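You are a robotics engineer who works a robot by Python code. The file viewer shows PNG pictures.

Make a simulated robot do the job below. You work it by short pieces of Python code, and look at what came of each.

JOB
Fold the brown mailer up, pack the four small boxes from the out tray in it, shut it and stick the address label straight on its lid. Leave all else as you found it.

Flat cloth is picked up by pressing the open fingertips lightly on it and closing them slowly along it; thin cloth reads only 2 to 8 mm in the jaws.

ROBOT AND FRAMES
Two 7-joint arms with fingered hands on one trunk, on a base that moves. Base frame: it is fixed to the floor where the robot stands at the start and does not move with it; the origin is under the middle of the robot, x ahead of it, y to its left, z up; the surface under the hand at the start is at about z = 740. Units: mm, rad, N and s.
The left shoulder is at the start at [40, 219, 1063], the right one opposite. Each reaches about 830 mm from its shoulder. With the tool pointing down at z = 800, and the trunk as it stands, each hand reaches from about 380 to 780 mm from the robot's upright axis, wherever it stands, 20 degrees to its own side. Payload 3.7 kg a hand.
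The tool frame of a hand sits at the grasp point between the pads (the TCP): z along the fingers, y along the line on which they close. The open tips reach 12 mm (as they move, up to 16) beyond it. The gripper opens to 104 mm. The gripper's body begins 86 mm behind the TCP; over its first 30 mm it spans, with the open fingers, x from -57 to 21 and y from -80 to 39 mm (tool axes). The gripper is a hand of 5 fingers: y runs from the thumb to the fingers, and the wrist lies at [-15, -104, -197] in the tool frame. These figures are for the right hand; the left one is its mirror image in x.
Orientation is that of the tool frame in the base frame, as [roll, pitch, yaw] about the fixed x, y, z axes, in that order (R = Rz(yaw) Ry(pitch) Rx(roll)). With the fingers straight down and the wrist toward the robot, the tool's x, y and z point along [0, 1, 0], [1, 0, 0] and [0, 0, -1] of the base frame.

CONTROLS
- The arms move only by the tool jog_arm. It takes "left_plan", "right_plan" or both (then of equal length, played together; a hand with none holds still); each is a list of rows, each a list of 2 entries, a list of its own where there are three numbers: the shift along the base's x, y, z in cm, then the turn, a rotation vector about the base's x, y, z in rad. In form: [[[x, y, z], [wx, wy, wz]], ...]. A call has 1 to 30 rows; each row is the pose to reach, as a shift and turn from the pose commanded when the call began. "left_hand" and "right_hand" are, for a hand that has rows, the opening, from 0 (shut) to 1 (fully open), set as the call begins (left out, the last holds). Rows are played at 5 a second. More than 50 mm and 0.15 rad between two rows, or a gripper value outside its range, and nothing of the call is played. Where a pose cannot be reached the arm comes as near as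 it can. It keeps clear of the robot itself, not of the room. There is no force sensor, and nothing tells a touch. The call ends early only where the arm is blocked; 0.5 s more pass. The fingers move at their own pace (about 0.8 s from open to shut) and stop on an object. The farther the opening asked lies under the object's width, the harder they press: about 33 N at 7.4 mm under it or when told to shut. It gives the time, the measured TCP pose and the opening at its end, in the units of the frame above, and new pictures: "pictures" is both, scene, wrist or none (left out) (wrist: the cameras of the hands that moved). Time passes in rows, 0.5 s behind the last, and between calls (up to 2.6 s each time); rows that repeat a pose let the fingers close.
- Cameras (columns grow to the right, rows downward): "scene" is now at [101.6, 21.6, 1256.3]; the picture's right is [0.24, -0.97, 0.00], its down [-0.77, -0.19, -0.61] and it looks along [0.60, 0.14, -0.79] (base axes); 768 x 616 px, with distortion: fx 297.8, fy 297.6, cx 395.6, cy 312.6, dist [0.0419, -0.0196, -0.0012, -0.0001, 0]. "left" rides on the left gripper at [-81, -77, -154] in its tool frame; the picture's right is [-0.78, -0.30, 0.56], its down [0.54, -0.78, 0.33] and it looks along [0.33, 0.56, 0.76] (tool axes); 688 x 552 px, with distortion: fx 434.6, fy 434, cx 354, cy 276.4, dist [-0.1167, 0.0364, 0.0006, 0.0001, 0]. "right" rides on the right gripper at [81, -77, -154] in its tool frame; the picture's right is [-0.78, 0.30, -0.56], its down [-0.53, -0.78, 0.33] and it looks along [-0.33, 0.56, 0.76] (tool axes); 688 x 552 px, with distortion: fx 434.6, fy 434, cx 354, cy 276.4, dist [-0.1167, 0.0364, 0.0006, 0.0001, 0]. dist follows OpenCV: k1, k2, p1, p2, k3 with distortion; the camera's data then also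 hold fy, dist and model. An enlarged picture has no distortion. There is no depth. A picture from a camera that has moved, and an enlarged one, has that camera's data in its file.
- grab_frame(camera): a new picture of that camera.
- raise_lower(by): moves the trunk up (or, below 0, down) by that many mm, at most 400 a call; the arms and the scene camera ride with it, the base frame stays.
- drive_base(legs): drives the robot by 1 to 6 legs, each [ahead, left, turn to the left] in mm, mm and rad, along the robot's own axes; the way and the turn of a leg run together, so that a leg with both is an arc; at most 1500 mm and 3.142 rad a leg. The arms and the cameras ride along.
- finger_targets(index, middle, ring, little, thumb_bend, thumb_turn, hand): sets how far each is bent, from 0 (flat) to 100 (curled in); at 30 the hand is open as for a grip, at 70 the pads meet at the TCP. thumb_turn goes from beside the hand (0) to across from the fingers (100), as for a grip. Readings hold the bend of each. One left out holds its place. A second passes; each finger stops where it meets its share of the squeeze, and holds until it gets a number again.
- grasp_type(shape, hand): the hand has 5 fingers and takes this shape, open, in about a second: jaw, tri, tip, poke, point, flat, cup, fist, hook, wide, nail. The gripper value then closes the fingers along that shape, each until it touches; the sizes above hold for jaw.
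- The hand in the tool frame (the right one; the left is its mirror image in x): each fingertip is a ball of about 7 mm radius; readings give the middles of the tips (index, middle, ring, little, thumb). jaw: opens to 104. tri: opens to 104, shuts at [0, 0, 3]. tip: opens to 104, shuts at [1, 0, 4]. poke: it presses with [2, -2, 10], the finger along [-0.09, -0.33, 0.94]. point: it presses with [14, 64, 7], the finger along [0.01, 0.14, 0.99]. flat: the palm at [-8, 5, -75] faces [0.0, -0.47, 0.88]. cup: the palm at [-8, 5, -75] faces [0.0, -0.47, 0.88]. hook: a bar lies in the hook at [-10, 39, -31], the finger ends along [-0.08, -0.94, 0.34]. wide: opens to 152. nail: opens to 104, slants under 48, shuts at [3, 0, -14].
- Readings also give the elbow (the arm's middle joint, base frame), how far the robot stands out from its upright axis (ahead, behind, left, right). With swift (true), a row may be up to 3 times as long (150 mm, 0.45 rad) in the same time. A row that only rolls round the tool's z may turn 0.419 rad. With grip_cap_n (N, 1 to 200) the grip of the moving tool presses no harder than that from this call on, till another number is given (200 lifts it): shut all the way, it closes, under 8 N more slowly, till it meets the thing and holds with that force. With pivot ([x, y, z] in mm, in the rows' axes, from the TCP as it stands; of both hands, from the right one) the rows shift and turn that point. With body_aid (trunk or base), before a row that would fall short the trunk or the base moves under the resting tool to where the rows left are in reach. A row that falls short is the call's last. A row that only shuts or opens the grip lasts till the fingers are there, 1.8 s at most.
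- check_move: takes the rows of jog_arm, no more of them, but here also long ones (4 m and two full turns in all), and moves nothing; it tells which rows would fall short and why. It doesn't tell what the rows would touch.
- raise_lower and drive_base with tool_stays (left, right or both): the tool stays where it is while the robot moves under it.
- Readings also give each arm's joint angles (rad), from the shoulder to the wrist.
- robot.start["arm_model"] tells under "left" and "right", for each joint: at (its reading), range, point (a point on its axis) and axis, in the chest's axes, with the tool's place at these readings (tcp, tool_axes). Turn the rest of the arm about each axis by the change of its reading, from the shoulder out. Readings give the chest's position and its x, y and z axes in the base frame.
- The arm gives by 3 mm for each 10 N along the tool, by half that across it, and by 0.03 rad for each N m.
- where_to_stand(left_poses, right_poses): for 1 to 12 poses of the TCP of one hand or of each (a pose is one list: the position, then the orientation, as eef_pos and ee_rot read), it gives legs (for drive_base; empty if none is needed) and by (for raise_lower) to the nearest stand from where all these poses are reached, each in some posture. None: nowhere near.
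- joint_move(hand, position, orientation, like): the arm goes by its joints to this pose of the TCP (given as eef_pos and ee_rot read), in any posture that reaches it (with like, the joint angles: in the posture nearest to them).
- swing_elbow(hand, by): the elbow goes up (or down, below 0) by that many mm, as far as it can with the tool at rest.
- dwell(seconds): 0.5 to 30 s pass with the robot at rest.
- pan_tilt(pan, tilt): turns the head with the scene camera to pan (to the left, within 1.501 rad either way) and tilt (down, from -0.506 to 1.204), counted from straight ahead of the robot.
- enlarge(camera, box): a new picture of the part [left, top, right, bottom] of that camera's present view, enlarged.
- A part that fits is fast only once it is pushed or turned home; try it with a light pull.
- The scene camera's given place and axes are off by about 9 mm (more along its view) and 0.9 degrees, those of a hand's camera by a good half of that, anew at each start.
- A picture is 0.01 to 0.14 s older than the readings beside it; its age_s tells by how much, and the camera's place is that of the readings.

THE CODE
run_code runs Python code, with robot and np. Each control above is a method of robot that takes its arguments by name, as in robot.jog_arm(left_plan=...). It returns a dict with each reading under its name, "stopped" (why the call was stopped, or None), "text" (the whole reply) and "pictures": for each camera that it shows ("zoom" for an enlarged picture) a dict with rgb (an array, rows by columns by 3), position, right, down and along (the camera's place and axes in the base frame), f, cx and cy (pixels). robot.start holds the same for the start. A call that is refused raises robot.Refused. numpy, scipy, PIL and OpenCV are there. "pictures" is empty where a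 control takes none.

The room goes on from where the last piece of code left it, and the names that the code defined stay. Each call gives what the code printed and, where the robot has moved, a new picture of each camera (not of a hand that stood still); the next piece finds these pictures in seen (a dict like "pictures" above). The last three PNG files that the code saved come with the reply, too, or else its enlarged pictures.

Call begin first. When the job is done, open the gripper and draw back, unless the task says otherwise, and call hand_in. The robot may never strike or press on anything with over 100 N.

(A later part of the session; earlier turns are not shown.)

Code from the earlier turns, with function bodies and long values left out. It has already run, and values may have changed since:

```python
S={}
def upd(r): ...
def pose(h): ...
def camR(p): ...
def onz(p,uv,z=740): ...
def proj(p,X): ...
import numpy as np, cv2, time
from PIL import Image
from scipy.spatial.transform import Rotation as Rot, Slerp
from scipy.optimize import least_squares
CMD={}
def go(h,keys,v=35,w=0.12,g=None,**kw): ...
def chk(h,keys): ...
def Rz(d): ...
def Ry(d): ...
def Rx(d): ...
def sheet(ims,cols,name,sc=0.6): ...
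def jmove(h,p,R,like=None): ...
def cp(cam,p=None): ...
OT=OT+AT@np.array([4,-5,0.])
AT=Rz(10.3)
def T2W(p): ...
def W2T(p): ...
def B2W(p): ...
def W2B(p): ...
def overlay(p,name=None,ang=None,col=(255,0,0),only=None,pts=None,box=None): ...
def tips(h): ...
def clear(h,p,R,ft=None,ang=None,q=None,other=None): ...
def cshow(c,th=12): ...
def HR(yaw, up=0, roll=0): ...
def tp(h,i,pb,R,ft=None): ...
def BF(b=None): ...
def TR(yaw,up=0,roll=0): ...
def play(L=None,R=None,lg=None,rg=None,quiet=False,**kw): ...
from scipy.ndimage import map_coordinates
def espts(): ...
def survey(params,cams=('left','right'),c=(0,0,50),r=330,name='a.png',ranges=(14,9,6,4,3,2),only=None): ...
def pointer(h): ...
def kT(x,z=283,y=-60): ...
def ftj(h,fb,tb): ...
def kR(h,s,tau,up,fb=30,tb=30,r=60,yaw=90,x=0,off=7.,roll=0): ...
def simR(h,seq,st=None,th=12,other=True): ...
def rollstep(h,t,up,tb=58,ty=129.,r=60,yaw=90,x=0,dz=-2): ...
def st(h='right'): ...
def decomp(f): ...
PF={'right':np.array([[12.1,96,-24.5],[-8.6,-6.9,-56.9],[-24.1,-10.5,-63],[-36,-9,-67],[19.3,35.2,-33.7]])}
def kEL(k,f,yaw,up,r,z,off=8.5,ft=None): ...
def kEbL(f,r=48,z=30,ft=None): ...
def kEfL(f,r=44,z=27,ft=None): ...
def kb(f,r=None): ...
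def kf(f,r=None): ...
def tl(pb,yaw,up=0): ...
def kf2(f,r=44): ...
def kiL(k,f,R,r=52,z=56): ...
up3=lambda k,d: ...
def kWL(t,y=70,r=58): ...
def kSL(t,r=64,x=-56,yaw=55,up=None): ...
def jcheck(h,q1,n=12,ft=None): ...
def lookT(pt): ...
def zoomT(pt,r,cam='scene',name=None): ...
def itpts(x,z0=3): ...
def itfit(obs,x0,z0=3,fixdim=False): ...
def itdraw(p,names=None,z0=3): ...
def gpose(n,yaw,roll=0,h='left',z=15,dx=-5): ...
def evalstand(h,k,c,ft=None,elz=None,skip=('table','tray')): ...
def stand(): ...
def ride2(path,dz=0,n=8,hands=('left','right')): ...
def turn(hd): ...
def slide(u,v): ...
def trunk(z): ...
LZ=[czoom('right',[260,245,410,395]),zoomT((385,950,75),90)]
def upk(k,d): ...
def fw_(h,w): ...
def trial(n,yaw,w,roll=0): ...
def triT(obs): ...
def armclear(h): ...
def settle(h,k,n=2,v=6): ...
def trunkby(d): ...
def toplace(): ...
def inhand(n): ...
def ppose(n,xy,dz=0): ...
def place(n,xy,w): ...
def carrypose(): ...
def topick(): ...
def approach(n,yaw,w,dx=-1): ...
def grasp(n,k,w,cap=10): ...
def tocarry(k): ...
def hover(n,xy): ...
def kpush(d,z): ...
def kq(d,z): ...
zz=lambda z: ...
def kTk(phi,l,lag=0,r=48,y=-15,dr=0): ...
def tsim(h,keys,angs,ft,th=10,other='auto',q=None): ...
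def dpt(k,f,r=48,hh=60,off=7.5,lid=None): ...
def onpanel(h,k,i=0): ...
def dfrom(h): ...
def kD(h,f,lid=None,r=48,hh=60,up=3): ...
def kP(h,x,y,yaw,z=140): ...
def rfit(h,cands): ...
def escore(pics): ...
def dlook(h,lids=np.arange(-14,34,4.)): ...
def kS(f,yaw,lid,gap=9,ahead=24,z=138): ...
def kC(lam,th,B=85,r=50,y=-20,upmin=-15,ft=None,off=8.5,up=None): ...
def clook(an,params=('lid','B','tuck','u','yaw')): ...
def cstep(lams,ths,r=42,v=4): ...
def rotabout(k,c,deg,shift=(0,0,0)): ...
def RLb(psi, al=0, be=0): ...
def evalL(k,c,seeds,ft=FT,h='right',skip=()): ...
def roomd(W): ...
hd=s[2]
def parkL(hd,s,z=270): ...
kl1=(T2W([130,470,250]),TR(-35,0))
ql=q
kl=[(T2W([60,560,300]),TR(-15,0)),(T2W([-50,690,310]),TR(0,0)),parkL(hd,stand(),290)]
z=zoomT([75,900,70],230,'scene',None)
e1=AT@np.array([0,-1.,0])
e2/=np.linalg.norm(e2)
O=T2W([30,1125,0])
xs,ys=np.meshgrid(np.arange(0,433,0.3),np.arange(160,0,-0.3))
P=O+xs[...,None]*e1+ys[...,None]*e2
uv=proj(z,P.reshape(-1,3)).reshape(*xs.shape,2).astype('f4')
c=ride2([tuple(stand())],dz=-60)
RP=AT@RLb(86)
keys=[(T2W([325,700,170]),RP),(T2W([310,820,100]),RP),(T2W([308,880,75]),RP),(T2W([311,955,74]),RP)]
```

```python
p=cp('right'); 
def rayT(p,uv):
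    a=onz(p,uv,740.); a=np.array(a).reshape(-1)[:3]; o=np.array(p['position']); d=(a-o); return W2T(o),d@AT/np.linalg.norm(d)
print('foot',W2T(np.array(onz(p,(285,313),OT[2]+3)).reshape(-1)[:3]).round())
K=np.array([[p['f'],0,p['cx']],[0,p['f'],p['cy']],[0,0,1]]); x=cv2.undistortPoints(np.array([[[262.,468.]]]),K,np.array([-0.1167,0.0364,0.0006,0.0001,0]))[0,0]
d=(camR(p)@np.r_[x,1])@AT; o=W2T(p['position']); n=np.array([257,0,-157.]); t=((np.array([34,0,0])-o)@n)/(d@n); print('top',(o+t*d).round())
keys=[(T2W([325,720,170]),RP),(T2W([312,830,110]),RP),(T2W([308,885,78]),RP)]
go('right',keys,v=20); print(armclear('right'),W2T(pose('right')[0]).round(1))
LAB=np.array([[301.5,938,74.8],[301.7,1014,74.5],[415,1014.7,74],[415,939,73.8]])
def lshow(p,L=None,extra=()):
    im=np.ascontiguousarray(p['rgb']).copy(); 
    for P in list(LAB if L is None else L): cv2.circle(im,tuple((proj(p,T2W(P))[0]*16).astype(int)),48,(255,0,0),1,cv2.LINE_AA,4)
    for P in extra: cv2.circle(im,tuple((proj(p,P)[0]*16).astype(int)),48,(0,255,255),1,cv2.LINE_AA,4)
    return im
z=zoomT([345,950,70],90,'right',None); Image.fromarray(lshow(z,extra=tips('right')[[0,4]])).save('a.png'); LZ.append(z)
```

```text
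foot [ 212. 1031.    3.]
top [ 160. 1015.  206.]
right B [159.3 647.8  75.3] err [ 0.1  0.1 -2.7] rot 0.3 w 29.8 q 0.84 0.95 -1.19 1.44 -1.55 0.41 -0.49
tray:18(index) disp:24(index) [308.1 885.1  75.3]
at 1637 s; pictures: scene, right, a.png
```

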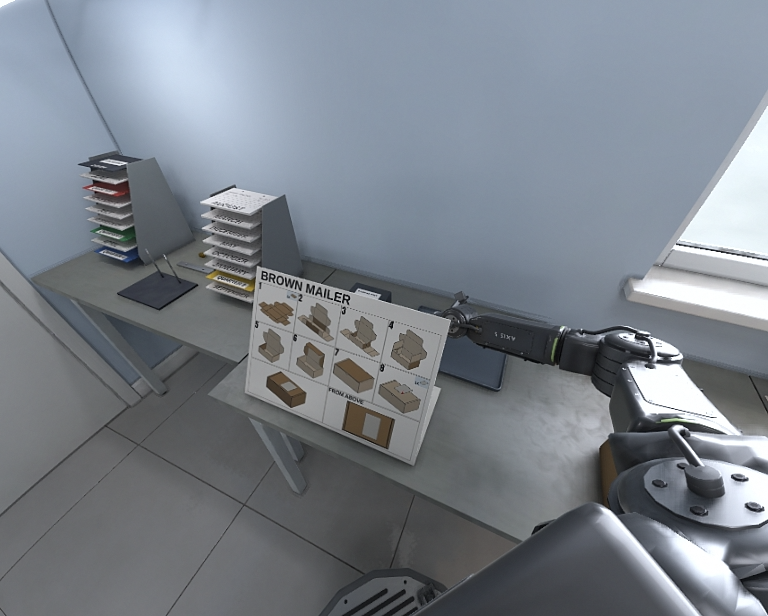

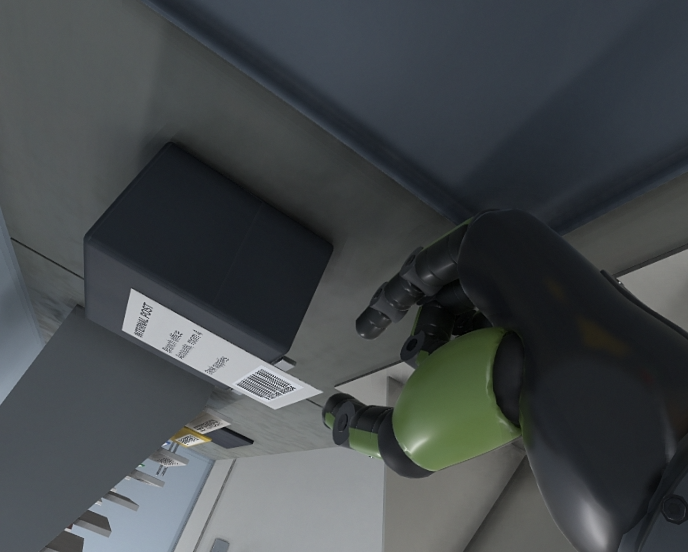

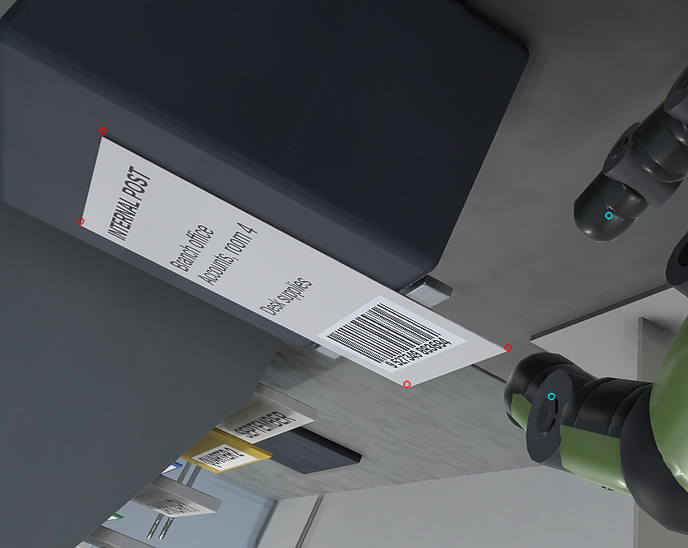

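```python
go('right',[(T2W([309,930,77]),RP)],v=10,quiet=True)
k=(T2W([311,966,74.3]),RP); go('right',[upk(k,2.5)],v=6,quiet=True)
for i in range(2):
    e=pose('right')[0]-k[0]
    if np.linalg.norm(e)<0.9: break
    go('right',[(CMD['right'][0]-e*0.9,RP)],v=3,quiet=True)
print(W2T(pose('right')[0]).round(1),W2T(tips('right'))[[0,4]].round(1),armclear('right'))
z=zoomT([325,965,72],60,'right',None); Image.fromarray(lshow(z,extra=tips('right')[[0,4]])).save('a.png'); LZ.append(z)
```

```text
[309.5 967.7  74.7] [[309.6 971.1  52.6]
 [309.3 970.9  97.2]] disp:13(index) cardL:24(fore)
at 1642 s; pictures: scene, right, a.png
```

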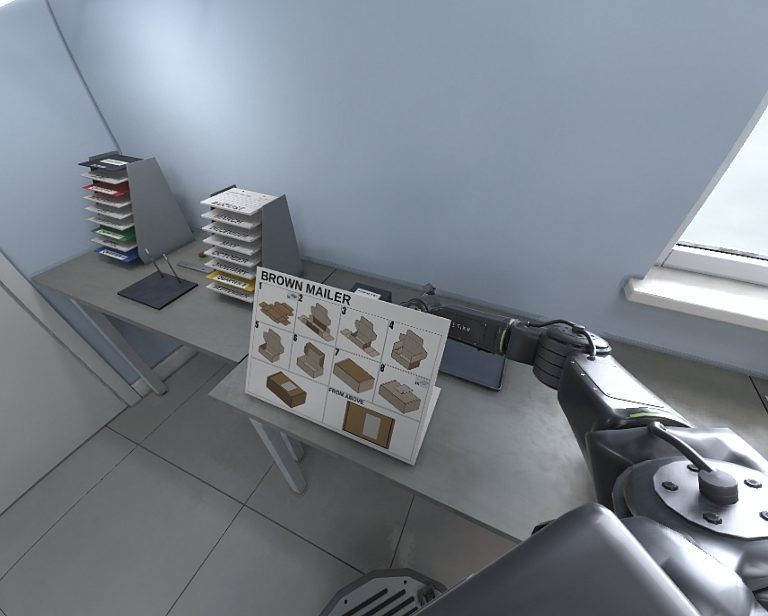

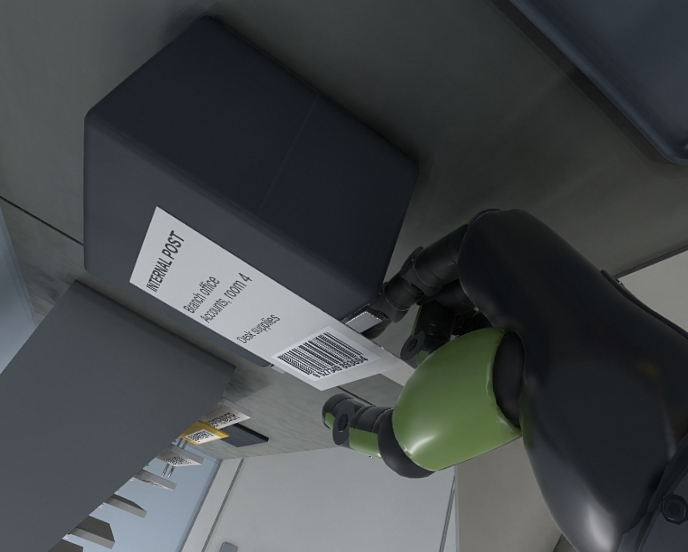

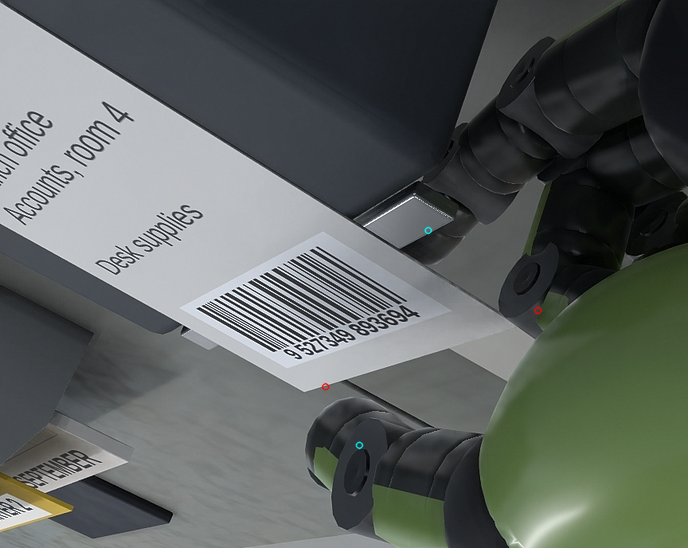

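```python
go('right',[(CMD['right'][0]+AT@np.array([3.,0,0]),RP)],v=2,quiet=True)
play(R=[CMD['right']]*4,rg=0.08,grip_cap_n=4,quiet=True); upd(robot.dwell(seconds=1))
print(W2T(pose('right')[0]).round(1),W2T(tips('right'))[[0,4]].round(1),armclear('right'),S['right_grip_width'])
z=zoomT([320,965,72],45,'right',None); sheet([z['rgb'],lshow(z,extra=tips('right')[[0,4]])],2,'a.png',sc=1); LZ.append(z)
```

```text
[313.3 966.2  74.5] [[314.2 969.7  63.6]
 [313.2 969.5  86.7]] disp:5(index) cardL:26(fore) 9.4
at 1645 s; pictures: scene, right, a.png
```

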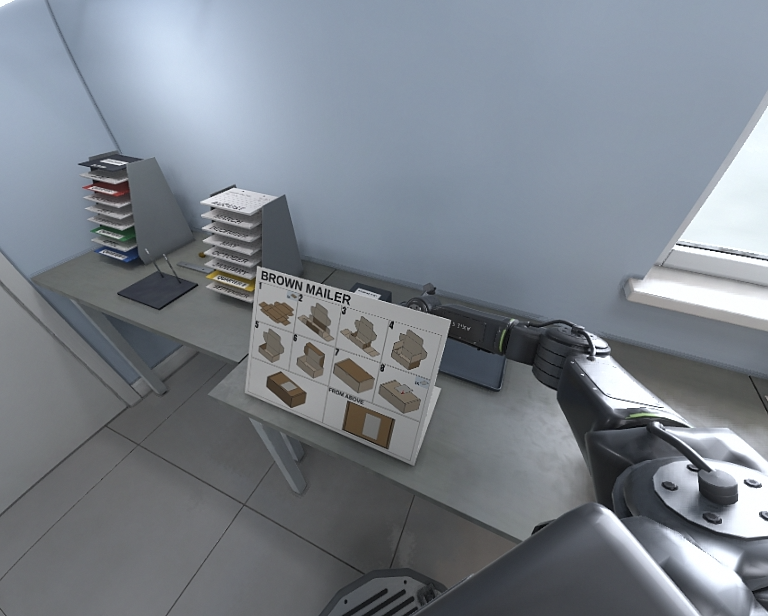

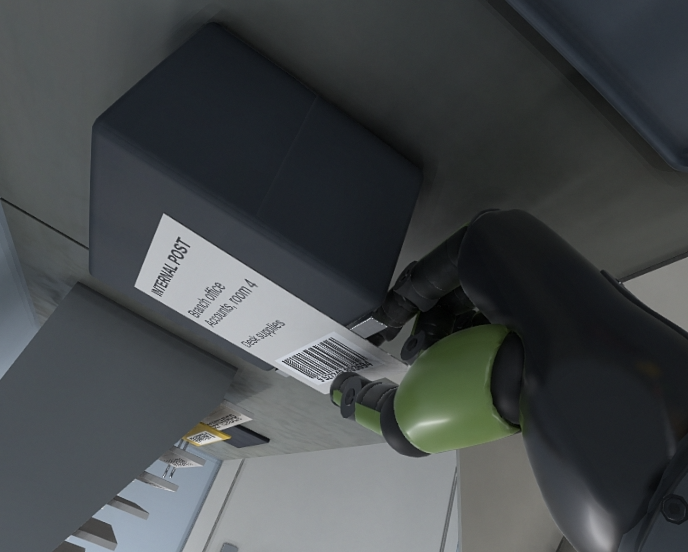

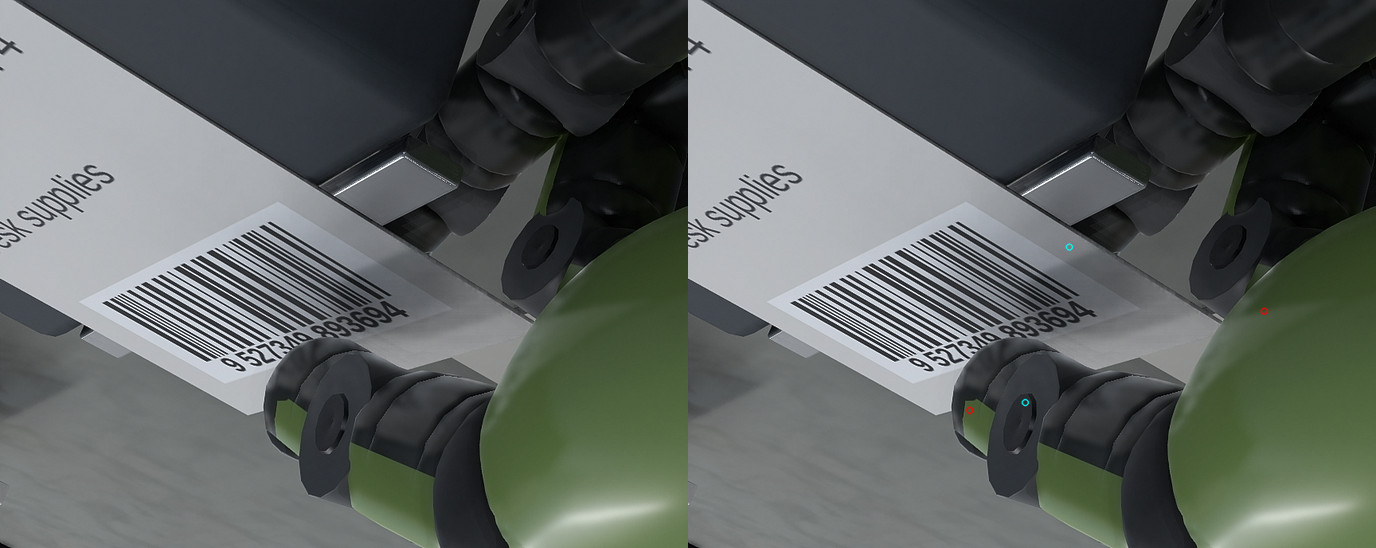

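```python
go('right',[upk(CMD['right'],1.0)],v=2,quiet=True)
play(R=[CMD['right']]*5,rg=0.0,grip_cap_n=4,quiet=True); upd(robot.dwell(seconds=1.5))
print(W2T(pose('right')[0]).round(1),np.array(S['right_fingertips'])[[0,4]].tolist(),S['right_grip_width'],S['right_bend'])
z=zoomT([350,970,72],75,'right',None); Image.fromarray(z['rgb']).save('a.png'); LZ.append(z)
```

```text
[312.9 965.5  75.8] [[1.9, 5.4, 3.9], [-0.2, -5.9, 3.5]] 0.0 [69.0, 98.0, 99.0, 100.0, 70.0, 100.0]
at 1649 s; pictures: scene, right, a.png
```

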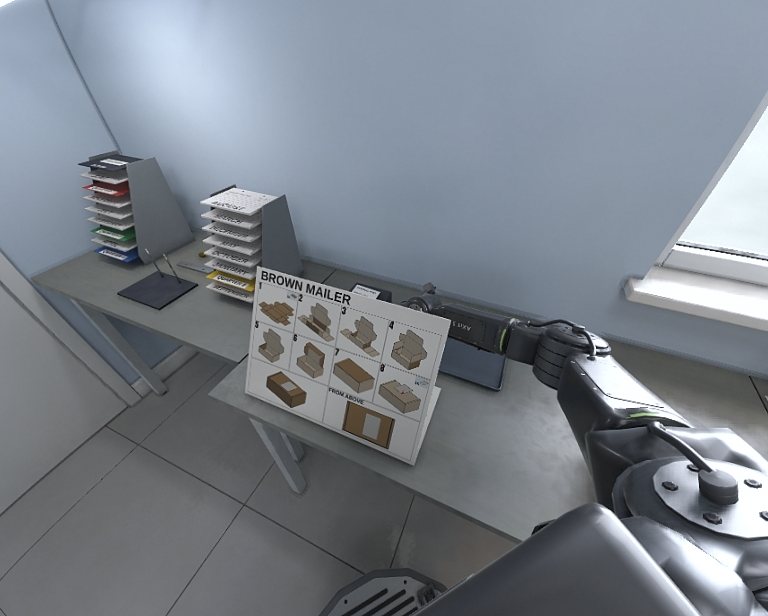

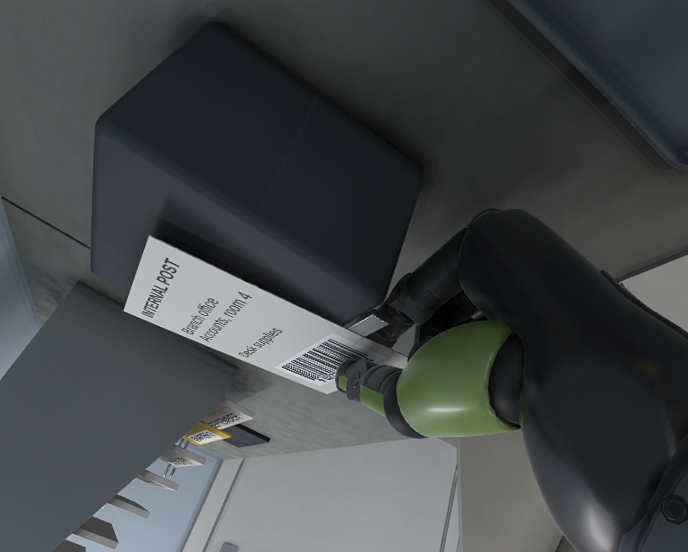

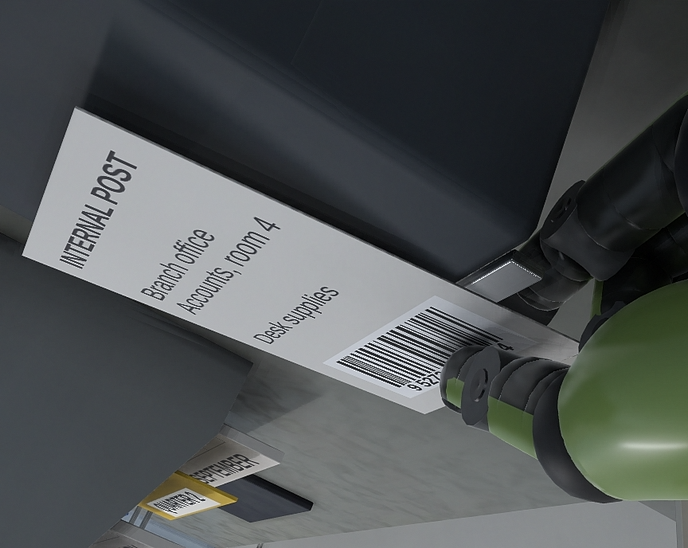

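```python
z0=cp('right')
go('right',[upk(CMD['right'],20)],v=4,quiet=True); z1=cp('right')
keys=[(T2W([313,900,125]),RP),(T2W([320,780,165]),RP),(T2W([305,650,205]),RP)]
tsim('right',keys,None,None)
go('right',keys,v=14); upd(robot.dwell(seconds=1)); z2=cp('right')
lookT([300,600,150]); zs=zoomT([350,660,205],110,'scene',None)
sheet([z1['rgb'],z2['rgb'],zs['rgb']],3,'a.png',sc=0.85)
```

```text
0 e0 m1.02 0.9 1.0 -1.2 1.5 -1.6 0.5 -0.4 | disp:38(index) cardL:38(fore)
1 e0 m0.77 0.8 1.3 -1.1 1.7 -1.3 0.5 -0.6 | 
2 e0 m0.59 0.7 1.8 -1.2 1.9 -0.5 0.5 -1.3 | 
right B [160.8 413.9 204.1] err [ 1.6  1.2 -0.9] rot 0.3 w 0.0 q 0.80 1.78 -1.22 1.91 -0.58 0.48 -1.25
at 1658 s; pictures: scene, right, a.png
```

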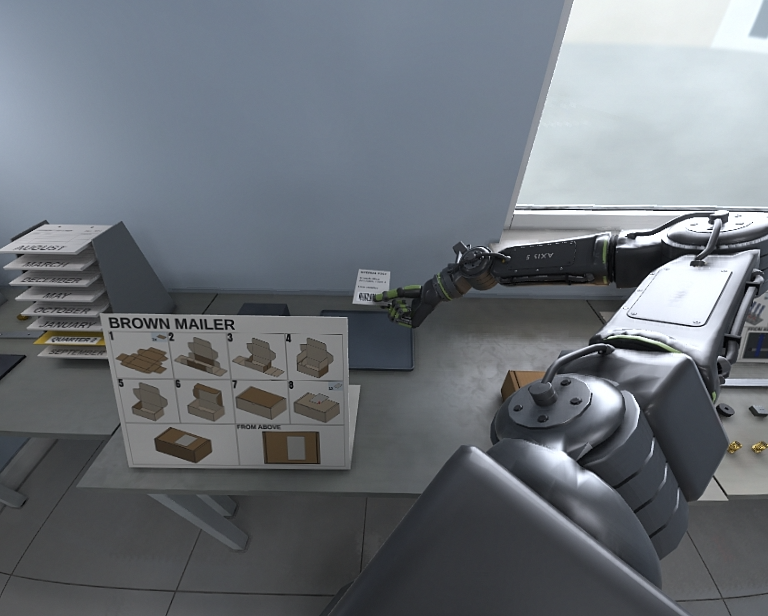

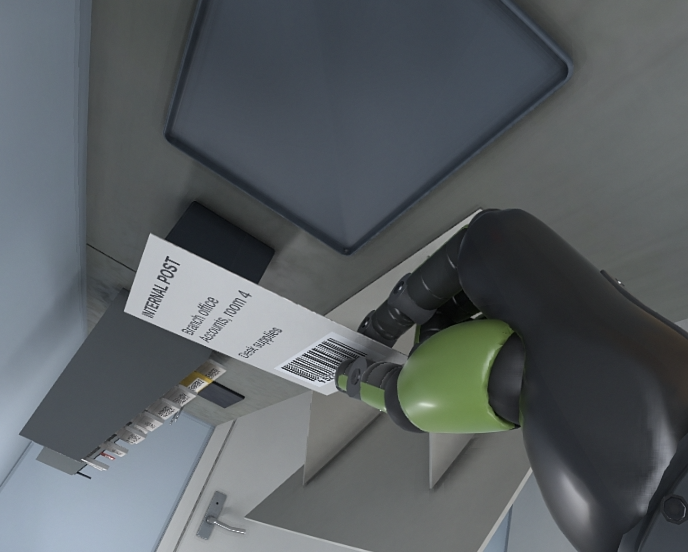

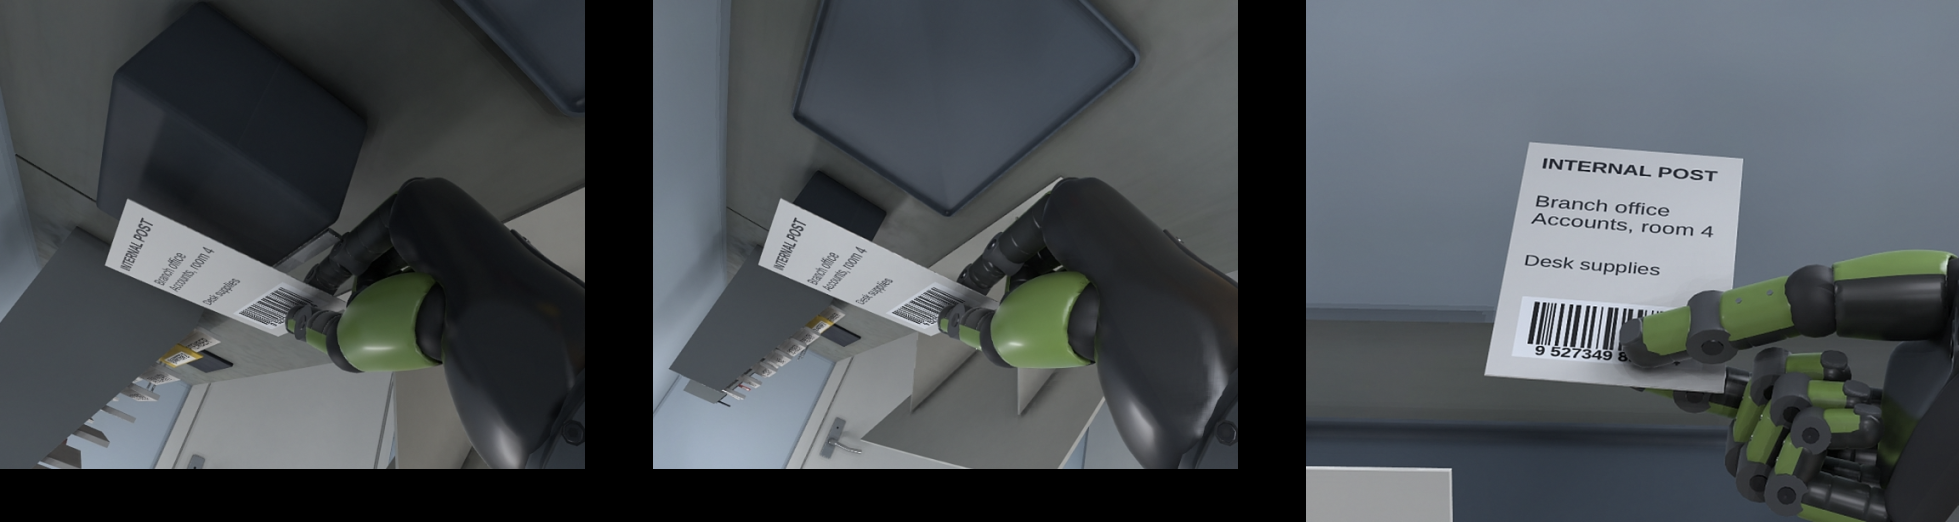

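```python
c=ride2([(-345,590,48),(-345,590,8),(-345,235,8)])
if c>25:
    slide(-345,590); turn(8); slide(-345,235)
print(stand(),W2T(pose('right')[0]).round(),W2T(pose('left')[0]).round())
lookT([140,220,80])
pics=survey(['u','v','yaw'],cams=(),c=(0,0,60),r=200,name=None)
sheet([overlay(pics[0],only=['lid','F','B','TL','TR']),cp('right')['rgb']],2,'a.png',sc=1)
```

```text
ride [(74, 'right cardL'), (78, 'right IR'), (78, 'right TR'), (79, 'right SR')]
drive None [-344.1  586.1] head 48.0
drive None [-346.3  588.1] head 7.8
drive None [-350.   238.9] head 7.6
[-350.   238.9    7.6] [ 145. -104.  201.] [-139.  801.  230.]
{'u': 140.6, 'v': 238.2, 'yaw': -0.7}
at 1666 s; pictures: scene, right, left, a.png
```

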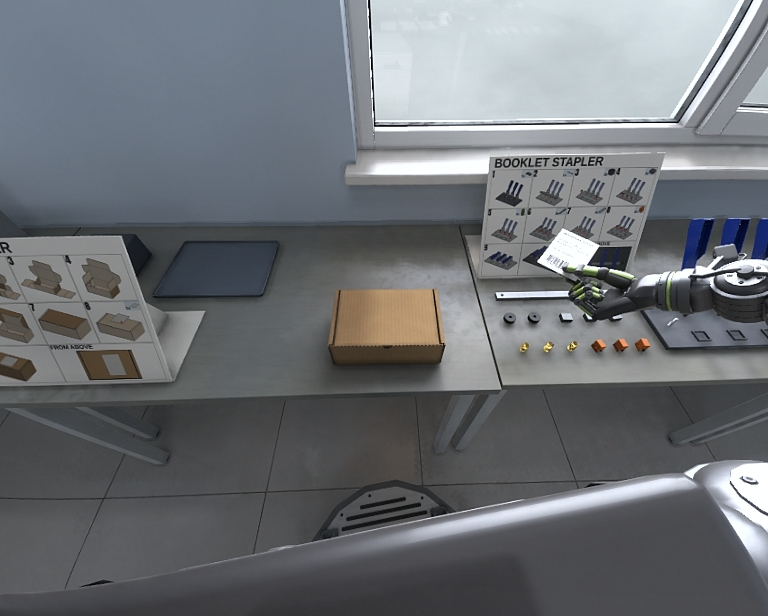

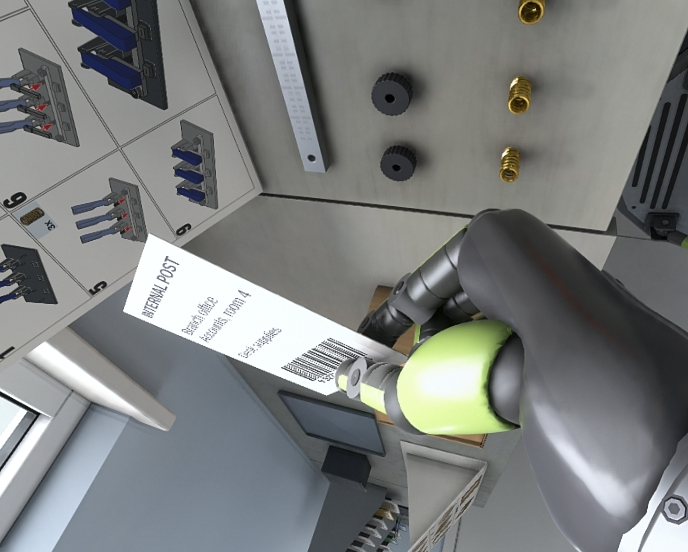

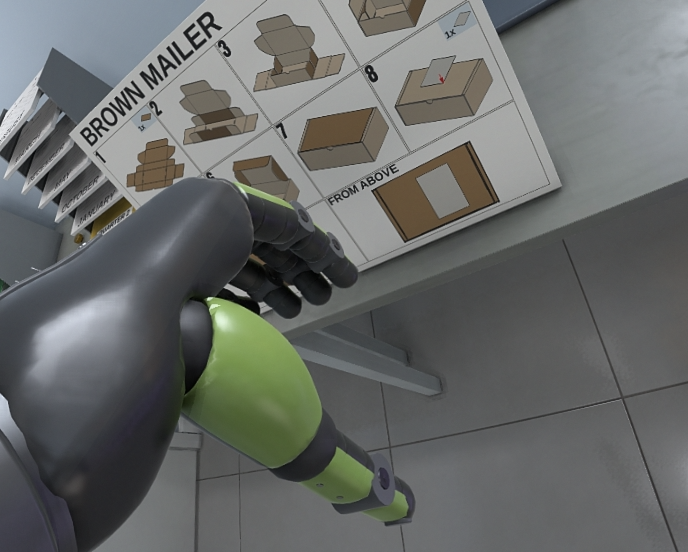

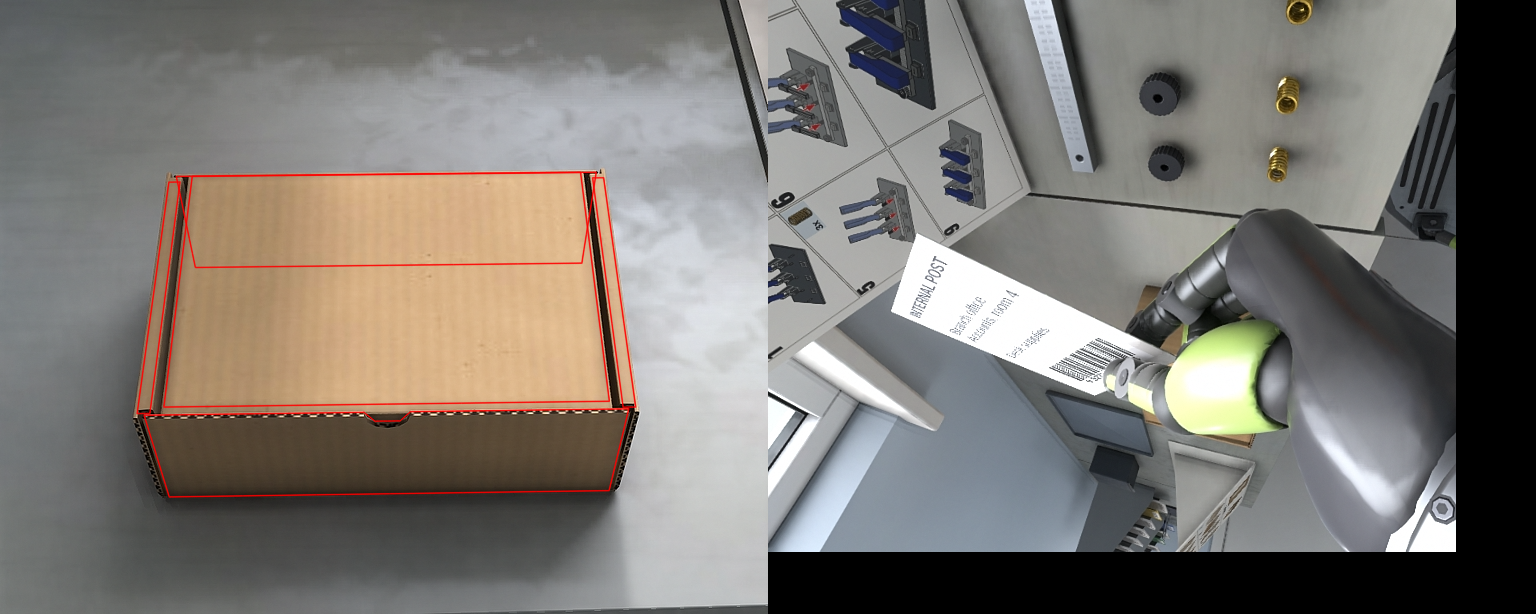

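```python
LC=np.array([[-57,-38,0],[-57,38,0],[57,38,0],[57,-38,0.]]) # NR NL FL FR
pr=cp('right'); zs=zoomT(W2T(pose('right')[0])+[40,-25,0],110,'scene',None)
def lpose(x): return np.array(x[:3]),Rot.from_rotvec(x[3:]).as_matrix()
Rt=RLb(86); Rl0=Ry(-8); c0=np.array([313.5,969,75.5])+Rl0@np.array([45,7,0])
XL=np.r_[Rt.T@(c0-[312.9,965.5,75.8]),Rot.from_matrix(Rt.T@Rl0).as_rotvec()]
def lworld(x=None,k=None):
    c,R=lpose(XL if x is None else x); p,Rh=k or pose('right'); return p+Rh@c,Rh@R
def lcorn(x=None,k=None): c,R=lworld(x,k); return LC@R.T+c
def f(x): return np.r_[(proj(pr,lcorn(x)[[3,2,1]])-np.array([[149,235],[123.5,311],[327,394]])).ravel(),(x-XL)*[.3,.3,.3,10,10,10]]
XL=least_squares(f,XL).x; print(XL.round(3),f(XL).round(1))
def ldraw(p,P):
    im=np.ascontiguousarray(p['rgb']).copy(); uv=proj(p,P)
    for i in range(4): cv2.line(im,tuple((uv[i]*16).astype(int)),tuple((uv[(i+1)%4]*16).astype(int)),(255,0,0),1,cv2.LINE_AA,4)
    return im
ZL=80.5
def kLab(beta,dz,x=0,y=-20,yaw=0,roll=0):
    R=BF()[1]@Rz(yaw)@Ry(beta)@Rx(roll); far=B2W([x+57+2,y,ZL+dz]); c=far-R@np.array([57,0,0]); ct,Rl=lpose(XL); Rh=R@Rl.T
    return (c-Rh@ct,Rh)
for b in (15,20,25):
    k=kLab(b,0); print(b,W2B(k[0]).round(),cshow(clear('right',k[0],k[1]),15))
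sheet([ldraw(pr,lcorn()),ldraw(zs,lcorn())],2,'a.png',sc=1)
```

```text
[44.  -4.6 18.7  1.6 -0.1 -0.1] [ 0.1  0.1 -0.5 -0.3  0.6  0.2  0.   0.   0.   0.   0.   0. ]
15 [-39. -37. 108.] lid:-6(middle) TR:-5(index) IR:-5(index) SR:-5(index) dR:-4(index) tuck:-1(middle) eFR:-0(index) F:4(middle)
20 [-36. -37. 117.] lid:4(middle) TR:4(index) IR:4(index) SR:4(index) dR:5(index) tuck:6(middle) eFR:9(index) F:9(middle)
25 [-33. -37. 125.] TR:13(index) IR:13(index) SR:13(index) lid:14(index) dR:14(index)
at 1666 s; pictures: a.png
```

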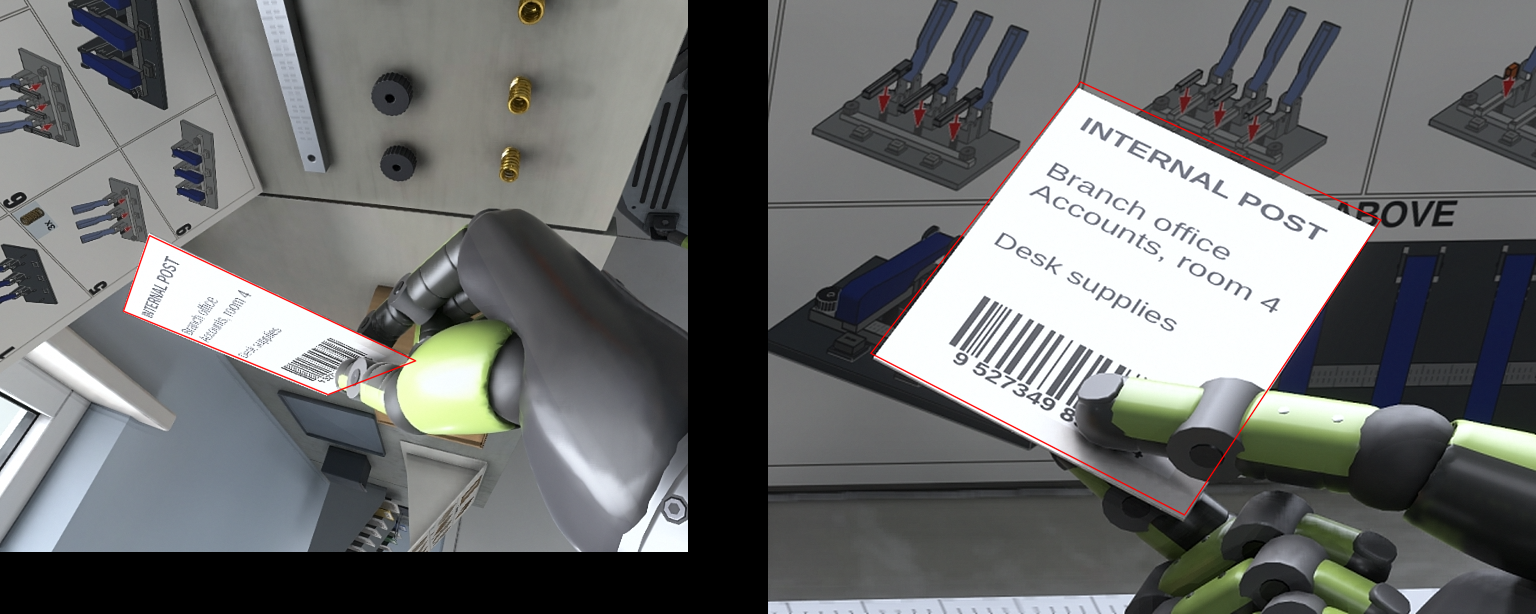

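```python
pointer('left')
kh=kLab(24,30); keys=[(B2W([-25,-200,190]),Rot.from_rotvec(0.5*Rot.from_matrix(kh[1]@CMD['right'][1].T).as_rotvec()).as_matrix()@CMD['right'][1]),upk(kh,20),kh]
tsim('right',keys,None,None); print(chk('right',keys)[:100])
RLp=HR(-75,-12)
kl=[(T2W([-50,690,270]),TR(0,0)),(T2W([60,560,260]),TR(-20,0)),tp('left',0,[35,130,170],HR(-60,-5),PF['left']),tp('left',0,[46,55,125],RLp,PF['left'])]
tsim('left',kl+[tp('left',0,[44,-20,96],RLp,PF['left'])],None,PF['left'],other=kLab(24,0)); print(chk('left',kl)[:100])
```

```text
[0.0, 100.0, 100.0, 99.0, 100.0, 85.0] [-11.8, 95.8, -26.3]
0 e0 m0.56 0.8 1.5 -1.0 2.0 -0.9 0.9 -0.8 | 
1 e0 m0.79 0.9 0.9 -1.1 1.7 -1.0 1.2 -0.6 | 
2 e0 m0.81 0.9 0.9 -1.1 1.7 -1.0 1.2 -0.6 | 
every row is in reach
right fingertips at the last pose, as now bent (base frame): [[446.0, -177.0, 
0 e0 m0.32 1.3 1.8 -1.0 2.2 1.6 -1.1 0.3 | 
1 e0 m0.44 1.3 1.3 -1.0 2.1 1.4 -1.2 0.3 | 
2 e0 m0.77 1.2 0.8 -1.1 1.6 1.6 -1.2 -0.5 | 
3 e0 m0.67 1.3 0.4 -1.2 1.3 1.5 -1.3 -0.7 | 
4 e0 m0.69 1.2 0.3 -1.3 1.2 1.5 -1.3 -0.6 | lid:8(index)
every row is in reach
left fingertips at the last pose, as now bent (base frame): [[512.0, -77.0, 86
at 1671 s; pictures: scene, left
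```

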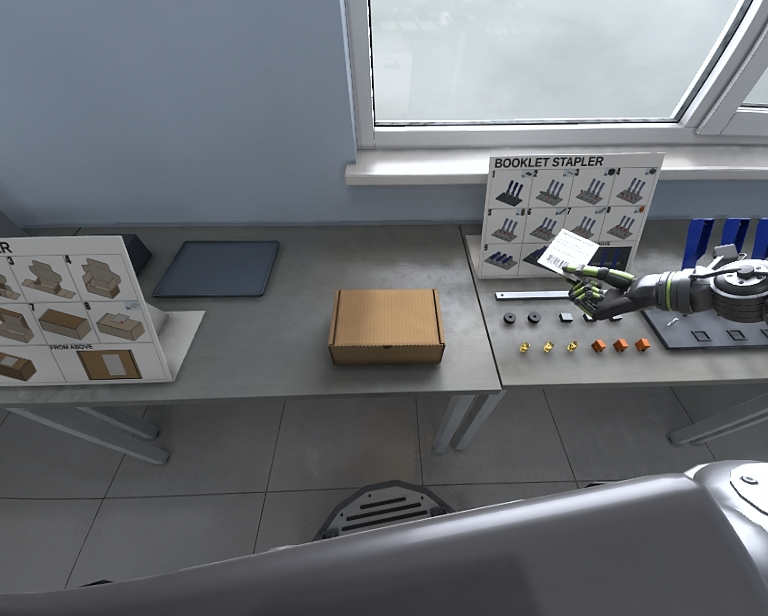

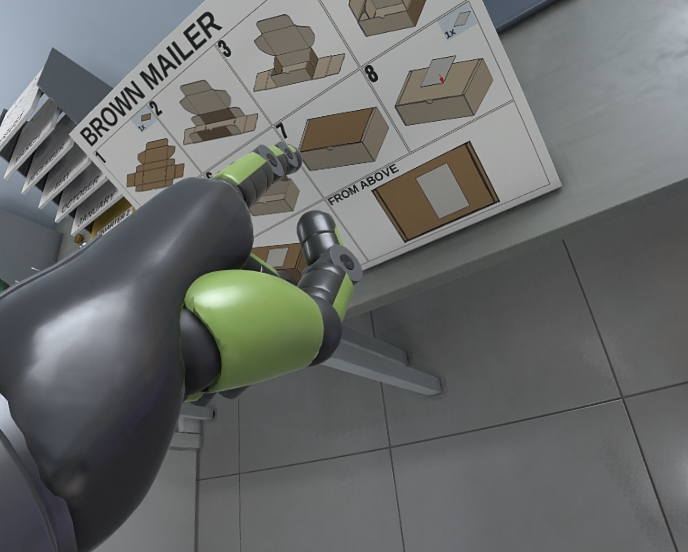

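```python
go('left',kl,v=30); go('right',keys,v=15,w=0.07); upd(robot.dwell(seconds=1))
def lpics():
    c=W2T(B2W([0,-10,90])); return [zoomT(c,150,'scene',None),zoomT(c,150,'left',None),zoomT(W2T(B2W([10,-10,95])),120,'right',None)]
pics=lpics()
sheet([ldraw(dict(p,rgb=overlay(p,only=['lid','F'],col=(0,0,255))),lcorn()) for p in pics],3,'a.png',sc=0.85)
```

```text
left B [ 31.8 153.8 117.7] err [-0.3  0.  -3.3] rot 0.2 w 46.8 q 1.28 0.45 -1.25 1.29 1.54 -1.33 -0.69
right B [-34.6 -35.6 154.8] err [-1.   1.3  1.6] rot 0.2 w 0.0 q 0.92 0.91 -1.08 1.69 -1.04 1.19 -0.63
at 1683 s; pictures: scene, right, left, a.png
```

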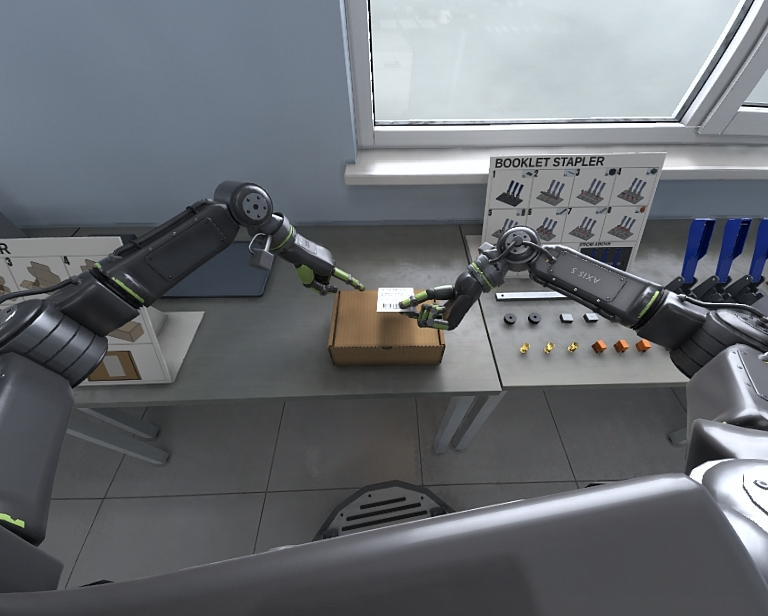

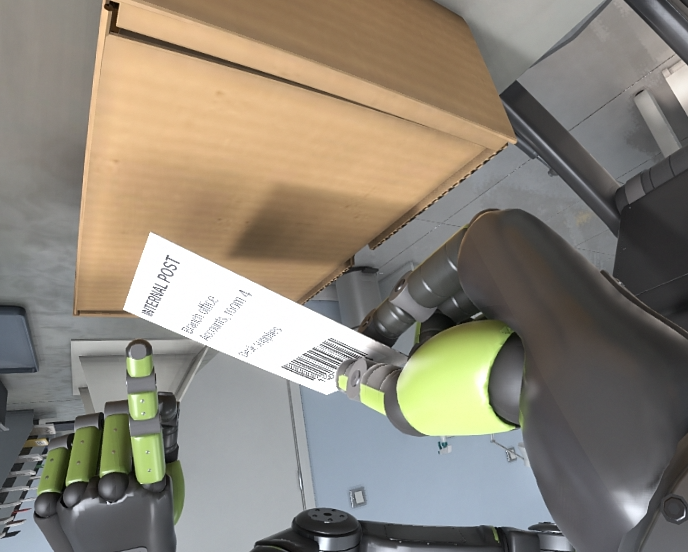

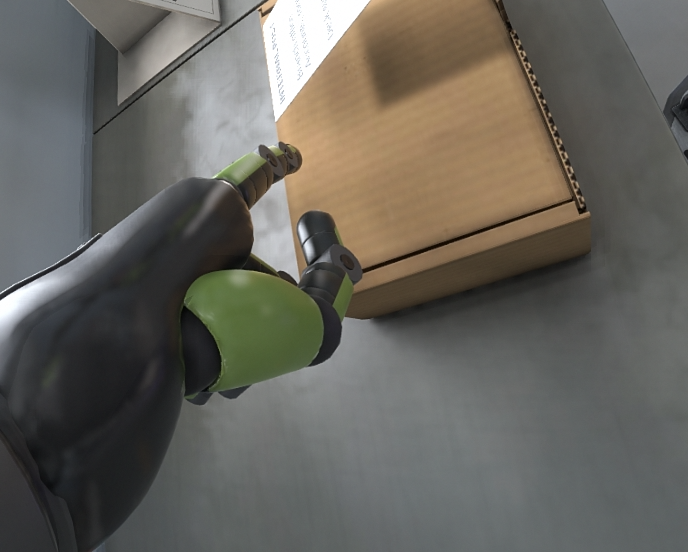

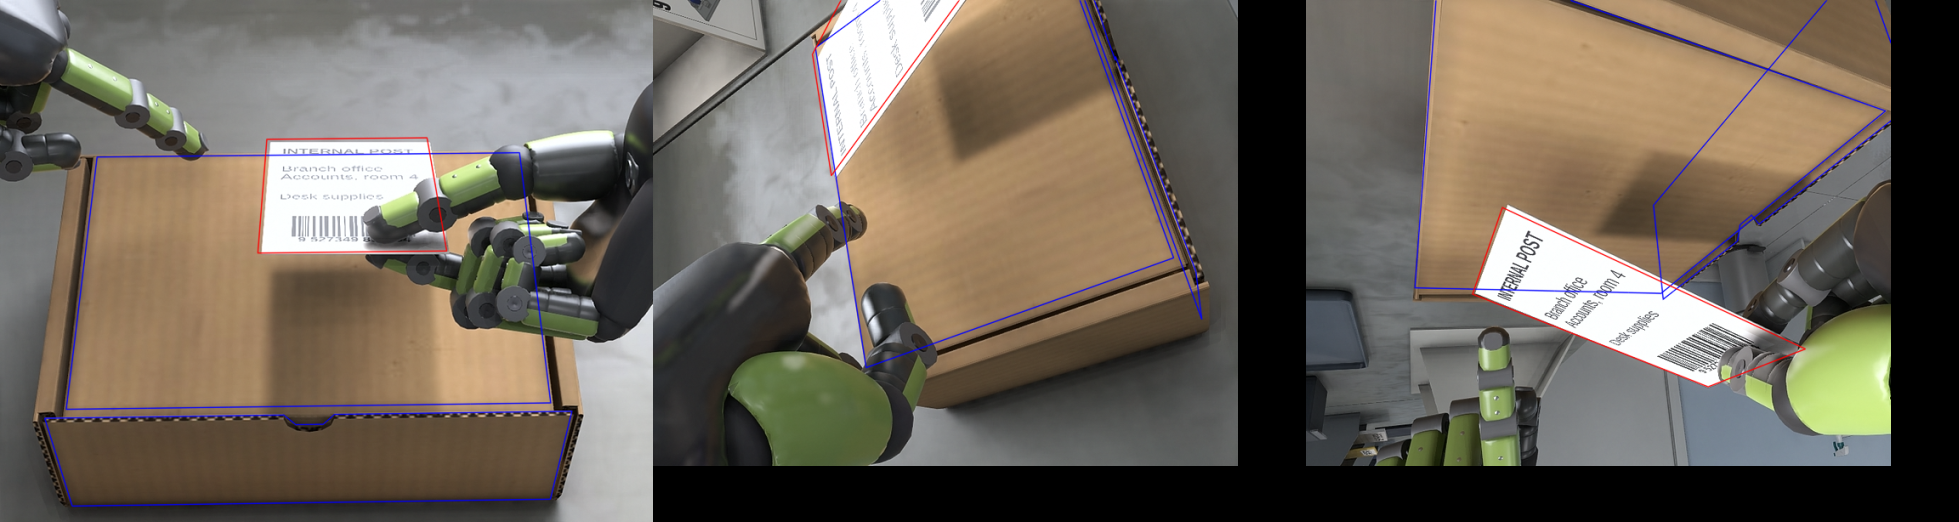

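```python
go('right',[kLab(24,8)],v=6); go('left',[tp('left',0,[50,45,105],RLp,PF['left'])],v=10); upd(robot.dwell(seconds=1))
def edgepts(p,a,b,rg,feat,sign=0,n=30,t0=0.05,t1=0.95,sph=None):
    P=a+(b-a)*np.linspace(t0,t1,n)[:,None]; uv=proj(p,P); t=proj(p,P+(b-a)/np.linalg.norm(b-a))-uv; t/=np.linalg.norm(t,axis=1)[:,None]; nn=np.c_[t[:,1],-t[:,0]]
    s=np.arange(-rg,rg+.01,0.25); X=uv[:,None]+nn[:,None]*s[None,:,None]; V=map_coordinates(feat,[X[...,1],X[...,0]],order=1,mode='nearest'); G=np.gradient(V,axis=1)*4
    G=np.abs(G) if sign==0 else G*sign; j=G.argmax(1); H,W=feat.shape
    ok=(uv[:,0]>8)&(uv[:,0]<W-8)&(uv[:,1]>8)&(uv[:,1]<H-8)&(G.max(1)>6)
    Q=(uv+nn*s[j][:,None])[ok]
    if len(Q)<8: return None
    best=None
    for i in range(len(Q)):
        for k in range(i+5,len(Q)):
            d=Q[k]-Q[i]; d/=np.linalg.norm(d); inl=np.abs((Q-Q[i])@np.array([d[1],-d[0]]))<0.8
            if best is None or inl.sum()>best.sum(): best=inl
    return Q[best] if best is not None and best.sum()>=8 else None
def ledges(pics,L):
    obs=[]
    for ci,p in enumerate(pics):
        blue=cv2.GaussianBlur(p['rgb'][...,2].astype('f4'),(0,0),0.8); red=cv2.GaussianBlur(p['rgb'][...,0].astype('f4'),(0,0),0.8)
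        for i in range(4):
            a,b=L[i],L[(i+1)%4]; uv=proj(p,np.array([a,b,L.mean(0)])); t=uv[1]-uv[0]; sg=np.sign((uv[2]-uv[0])@np.array([t[1],-t[0]]))
            Q=edgepts(p,a,b,9,blue,sg)
            if Q is not None: obs.append((ci,'L',i,Q))
        for nme,(a,b) in BE.items():
            if ci not in BEc[nme]: continue
            uv=proj(p,B2W(np.array([a,b,[0,0,80.]]))); t=uv[1]-uv[0]; sg=np.sign((uv[2]-uv[0])@np.array([t[1],-t[0]]))
            Q=edgepts(p,B2W(a),B2W(b),9 if ci==0 else 14,red,sg,n=40)
            if Q is not None: obs.append((ci,'B',nme,Q))
    return obs
BE={'back':([78,-100,80.],[78,100,80.]),'left':([-68,107,79.5],[72,107,80.]),'right':([-68,-107,79.5],[72,-107,80.]),'oleft':([-72,119,81],[72,119,81.]),'oright':([-72,-119,81],[72,-119,81.])}
BEc={'back':(0,1,2),'left':(0,1),'right':(0,2),'oleft':(0,),'oright':(0,)}
def linres(p,a,b,Q):
    uv=proj(p,np.array([a,b])); d=uv[1]-uv[0]; d/=np.linalg.norm(d); return (Q-uv[0])@np.array([d[1],-d[0]])
def camadj(p,x):
    Q=Rot.from_rotvec(x[3:]).as_matrix(); return dict(p,position=np.array(p['position'])+x[:3],right=Q@p['right'],down=Q@p['down'],along=Q@p['along'])
def ljoint(pics,c0,R0,flat=False):
    obs=ledges(pics,LC@R0.T+c0); A=BF()[1]
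    def un(x): return c0+A@x[:3],Rot.from_rotvec(A@x[3:6]).as_matrix()@R0,[camadj(p,x[6+6*i:12+6*i]) for i,p in enumerate(pics)]
    def f(x):
        c,R,ps=un(x); L=LC@R.T+c; r=[]
        for ci,t,i,Q in obs:
            a,b=(L[i],L[(i+1)%4]) if t=='L' else (B2W(BE[i][0]),B2W(BE[i][1])); e=linres(ps[ci],a,b,Q)
            r.append(np.r_[e.mean()*(1.5 if t=='L' else 0.7),(e-e.mean())*0.7])
        r.append((x[6:].reshape(-1,6)/[3,3,3,.008,.008,.008]).ravel()); r.append(x[:6]/[8,8,8,.15,.15,.15])
        if flat: r.append((W2B(L)[:,2]-80.5)/1.0)
        return np.concatenate(r)
    s=least_squares(f,np.zeros(6+6*len(pics)),loss='soft_l1'); c,R,ps=un(s.x); Rb=A.T@R; e=Rot.from_matrix(Rb).as_euler('xyz',degrees=True)
    print([(ci,i,len(Q)) for ci,t,i,Q in obs]); print('roll,pitch,yaw',e.round(2),'far edge yaw %.2f'%np.degrees(np.arctan2(-Rb[0,1],Rb[1,1])),'corners',W2B(LC@R.T+c).round(1).tolist())
    ims=[]
    for ci,p in enumerate(ps):
        im=ldraw(p,LC@R.T+c)
        for cj,t,i,Q in obs:
            if cj==ci:
                for q in Q: cv2.circle(im,tuple((q*16).astype(int)),24,(0,0,255),-1,cv2.LINE_AA,4)
        ims.append(im)
    sheet(ims,len(ims),'a.png',sc=0.85); return c,R
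pics=lpics(); c,R=ljoint(pics,*lworld()); print('model',W2B(lcorn()).round(1).tolist())
```

```text
right B [-34.3 -35.5 132. ] err [-0.7  1.4  0.8] rot 0.3 w 0.0 q 0.88 0.89 -1.09 1.65 -1.06 1.18 -0.68
left B [ 35.  144.3 100. ] err [-1.1  0.6 -1. ] rot 0.3 w 46.8 q 1.24 0.41 -1.27 1.25 1.51 -1.29 -0.70
[(0, 0, 29), (0, 1, 30), (0, 2, 30), (0, 3, 16), (0, 'back', 31), (0, 'left', 36), (0, 'right', 10), (0, 'oleft', 34), (1, 1, 28), (1, 2, 30), (1, 3, 9), (1, 'back', 18), (1, 'left', 30), (2, 0, 9), (2, 1, 30), (2, 2, 30), (2, 3, 28), (2, 'back', 36), (2, 'right', 24)]
roll,pitch,yaw [ 0.5 25.1 -0.2] far edge yaw -0.39 corners [[-45.9, -58.6, 136.4], [-45.4, 17.4, 136.9], [57.8, 17.1, 88.5], [57.3, -58.9, 87.9]]
model [[-45.7, -56.8, 135.8], [-45.8, 19.2, 135.8], [58.2, 19.3, 89.1], [58.3, -56.7, 89.1]]
at 1686 s; pictures: scene, right, left, a.png
```

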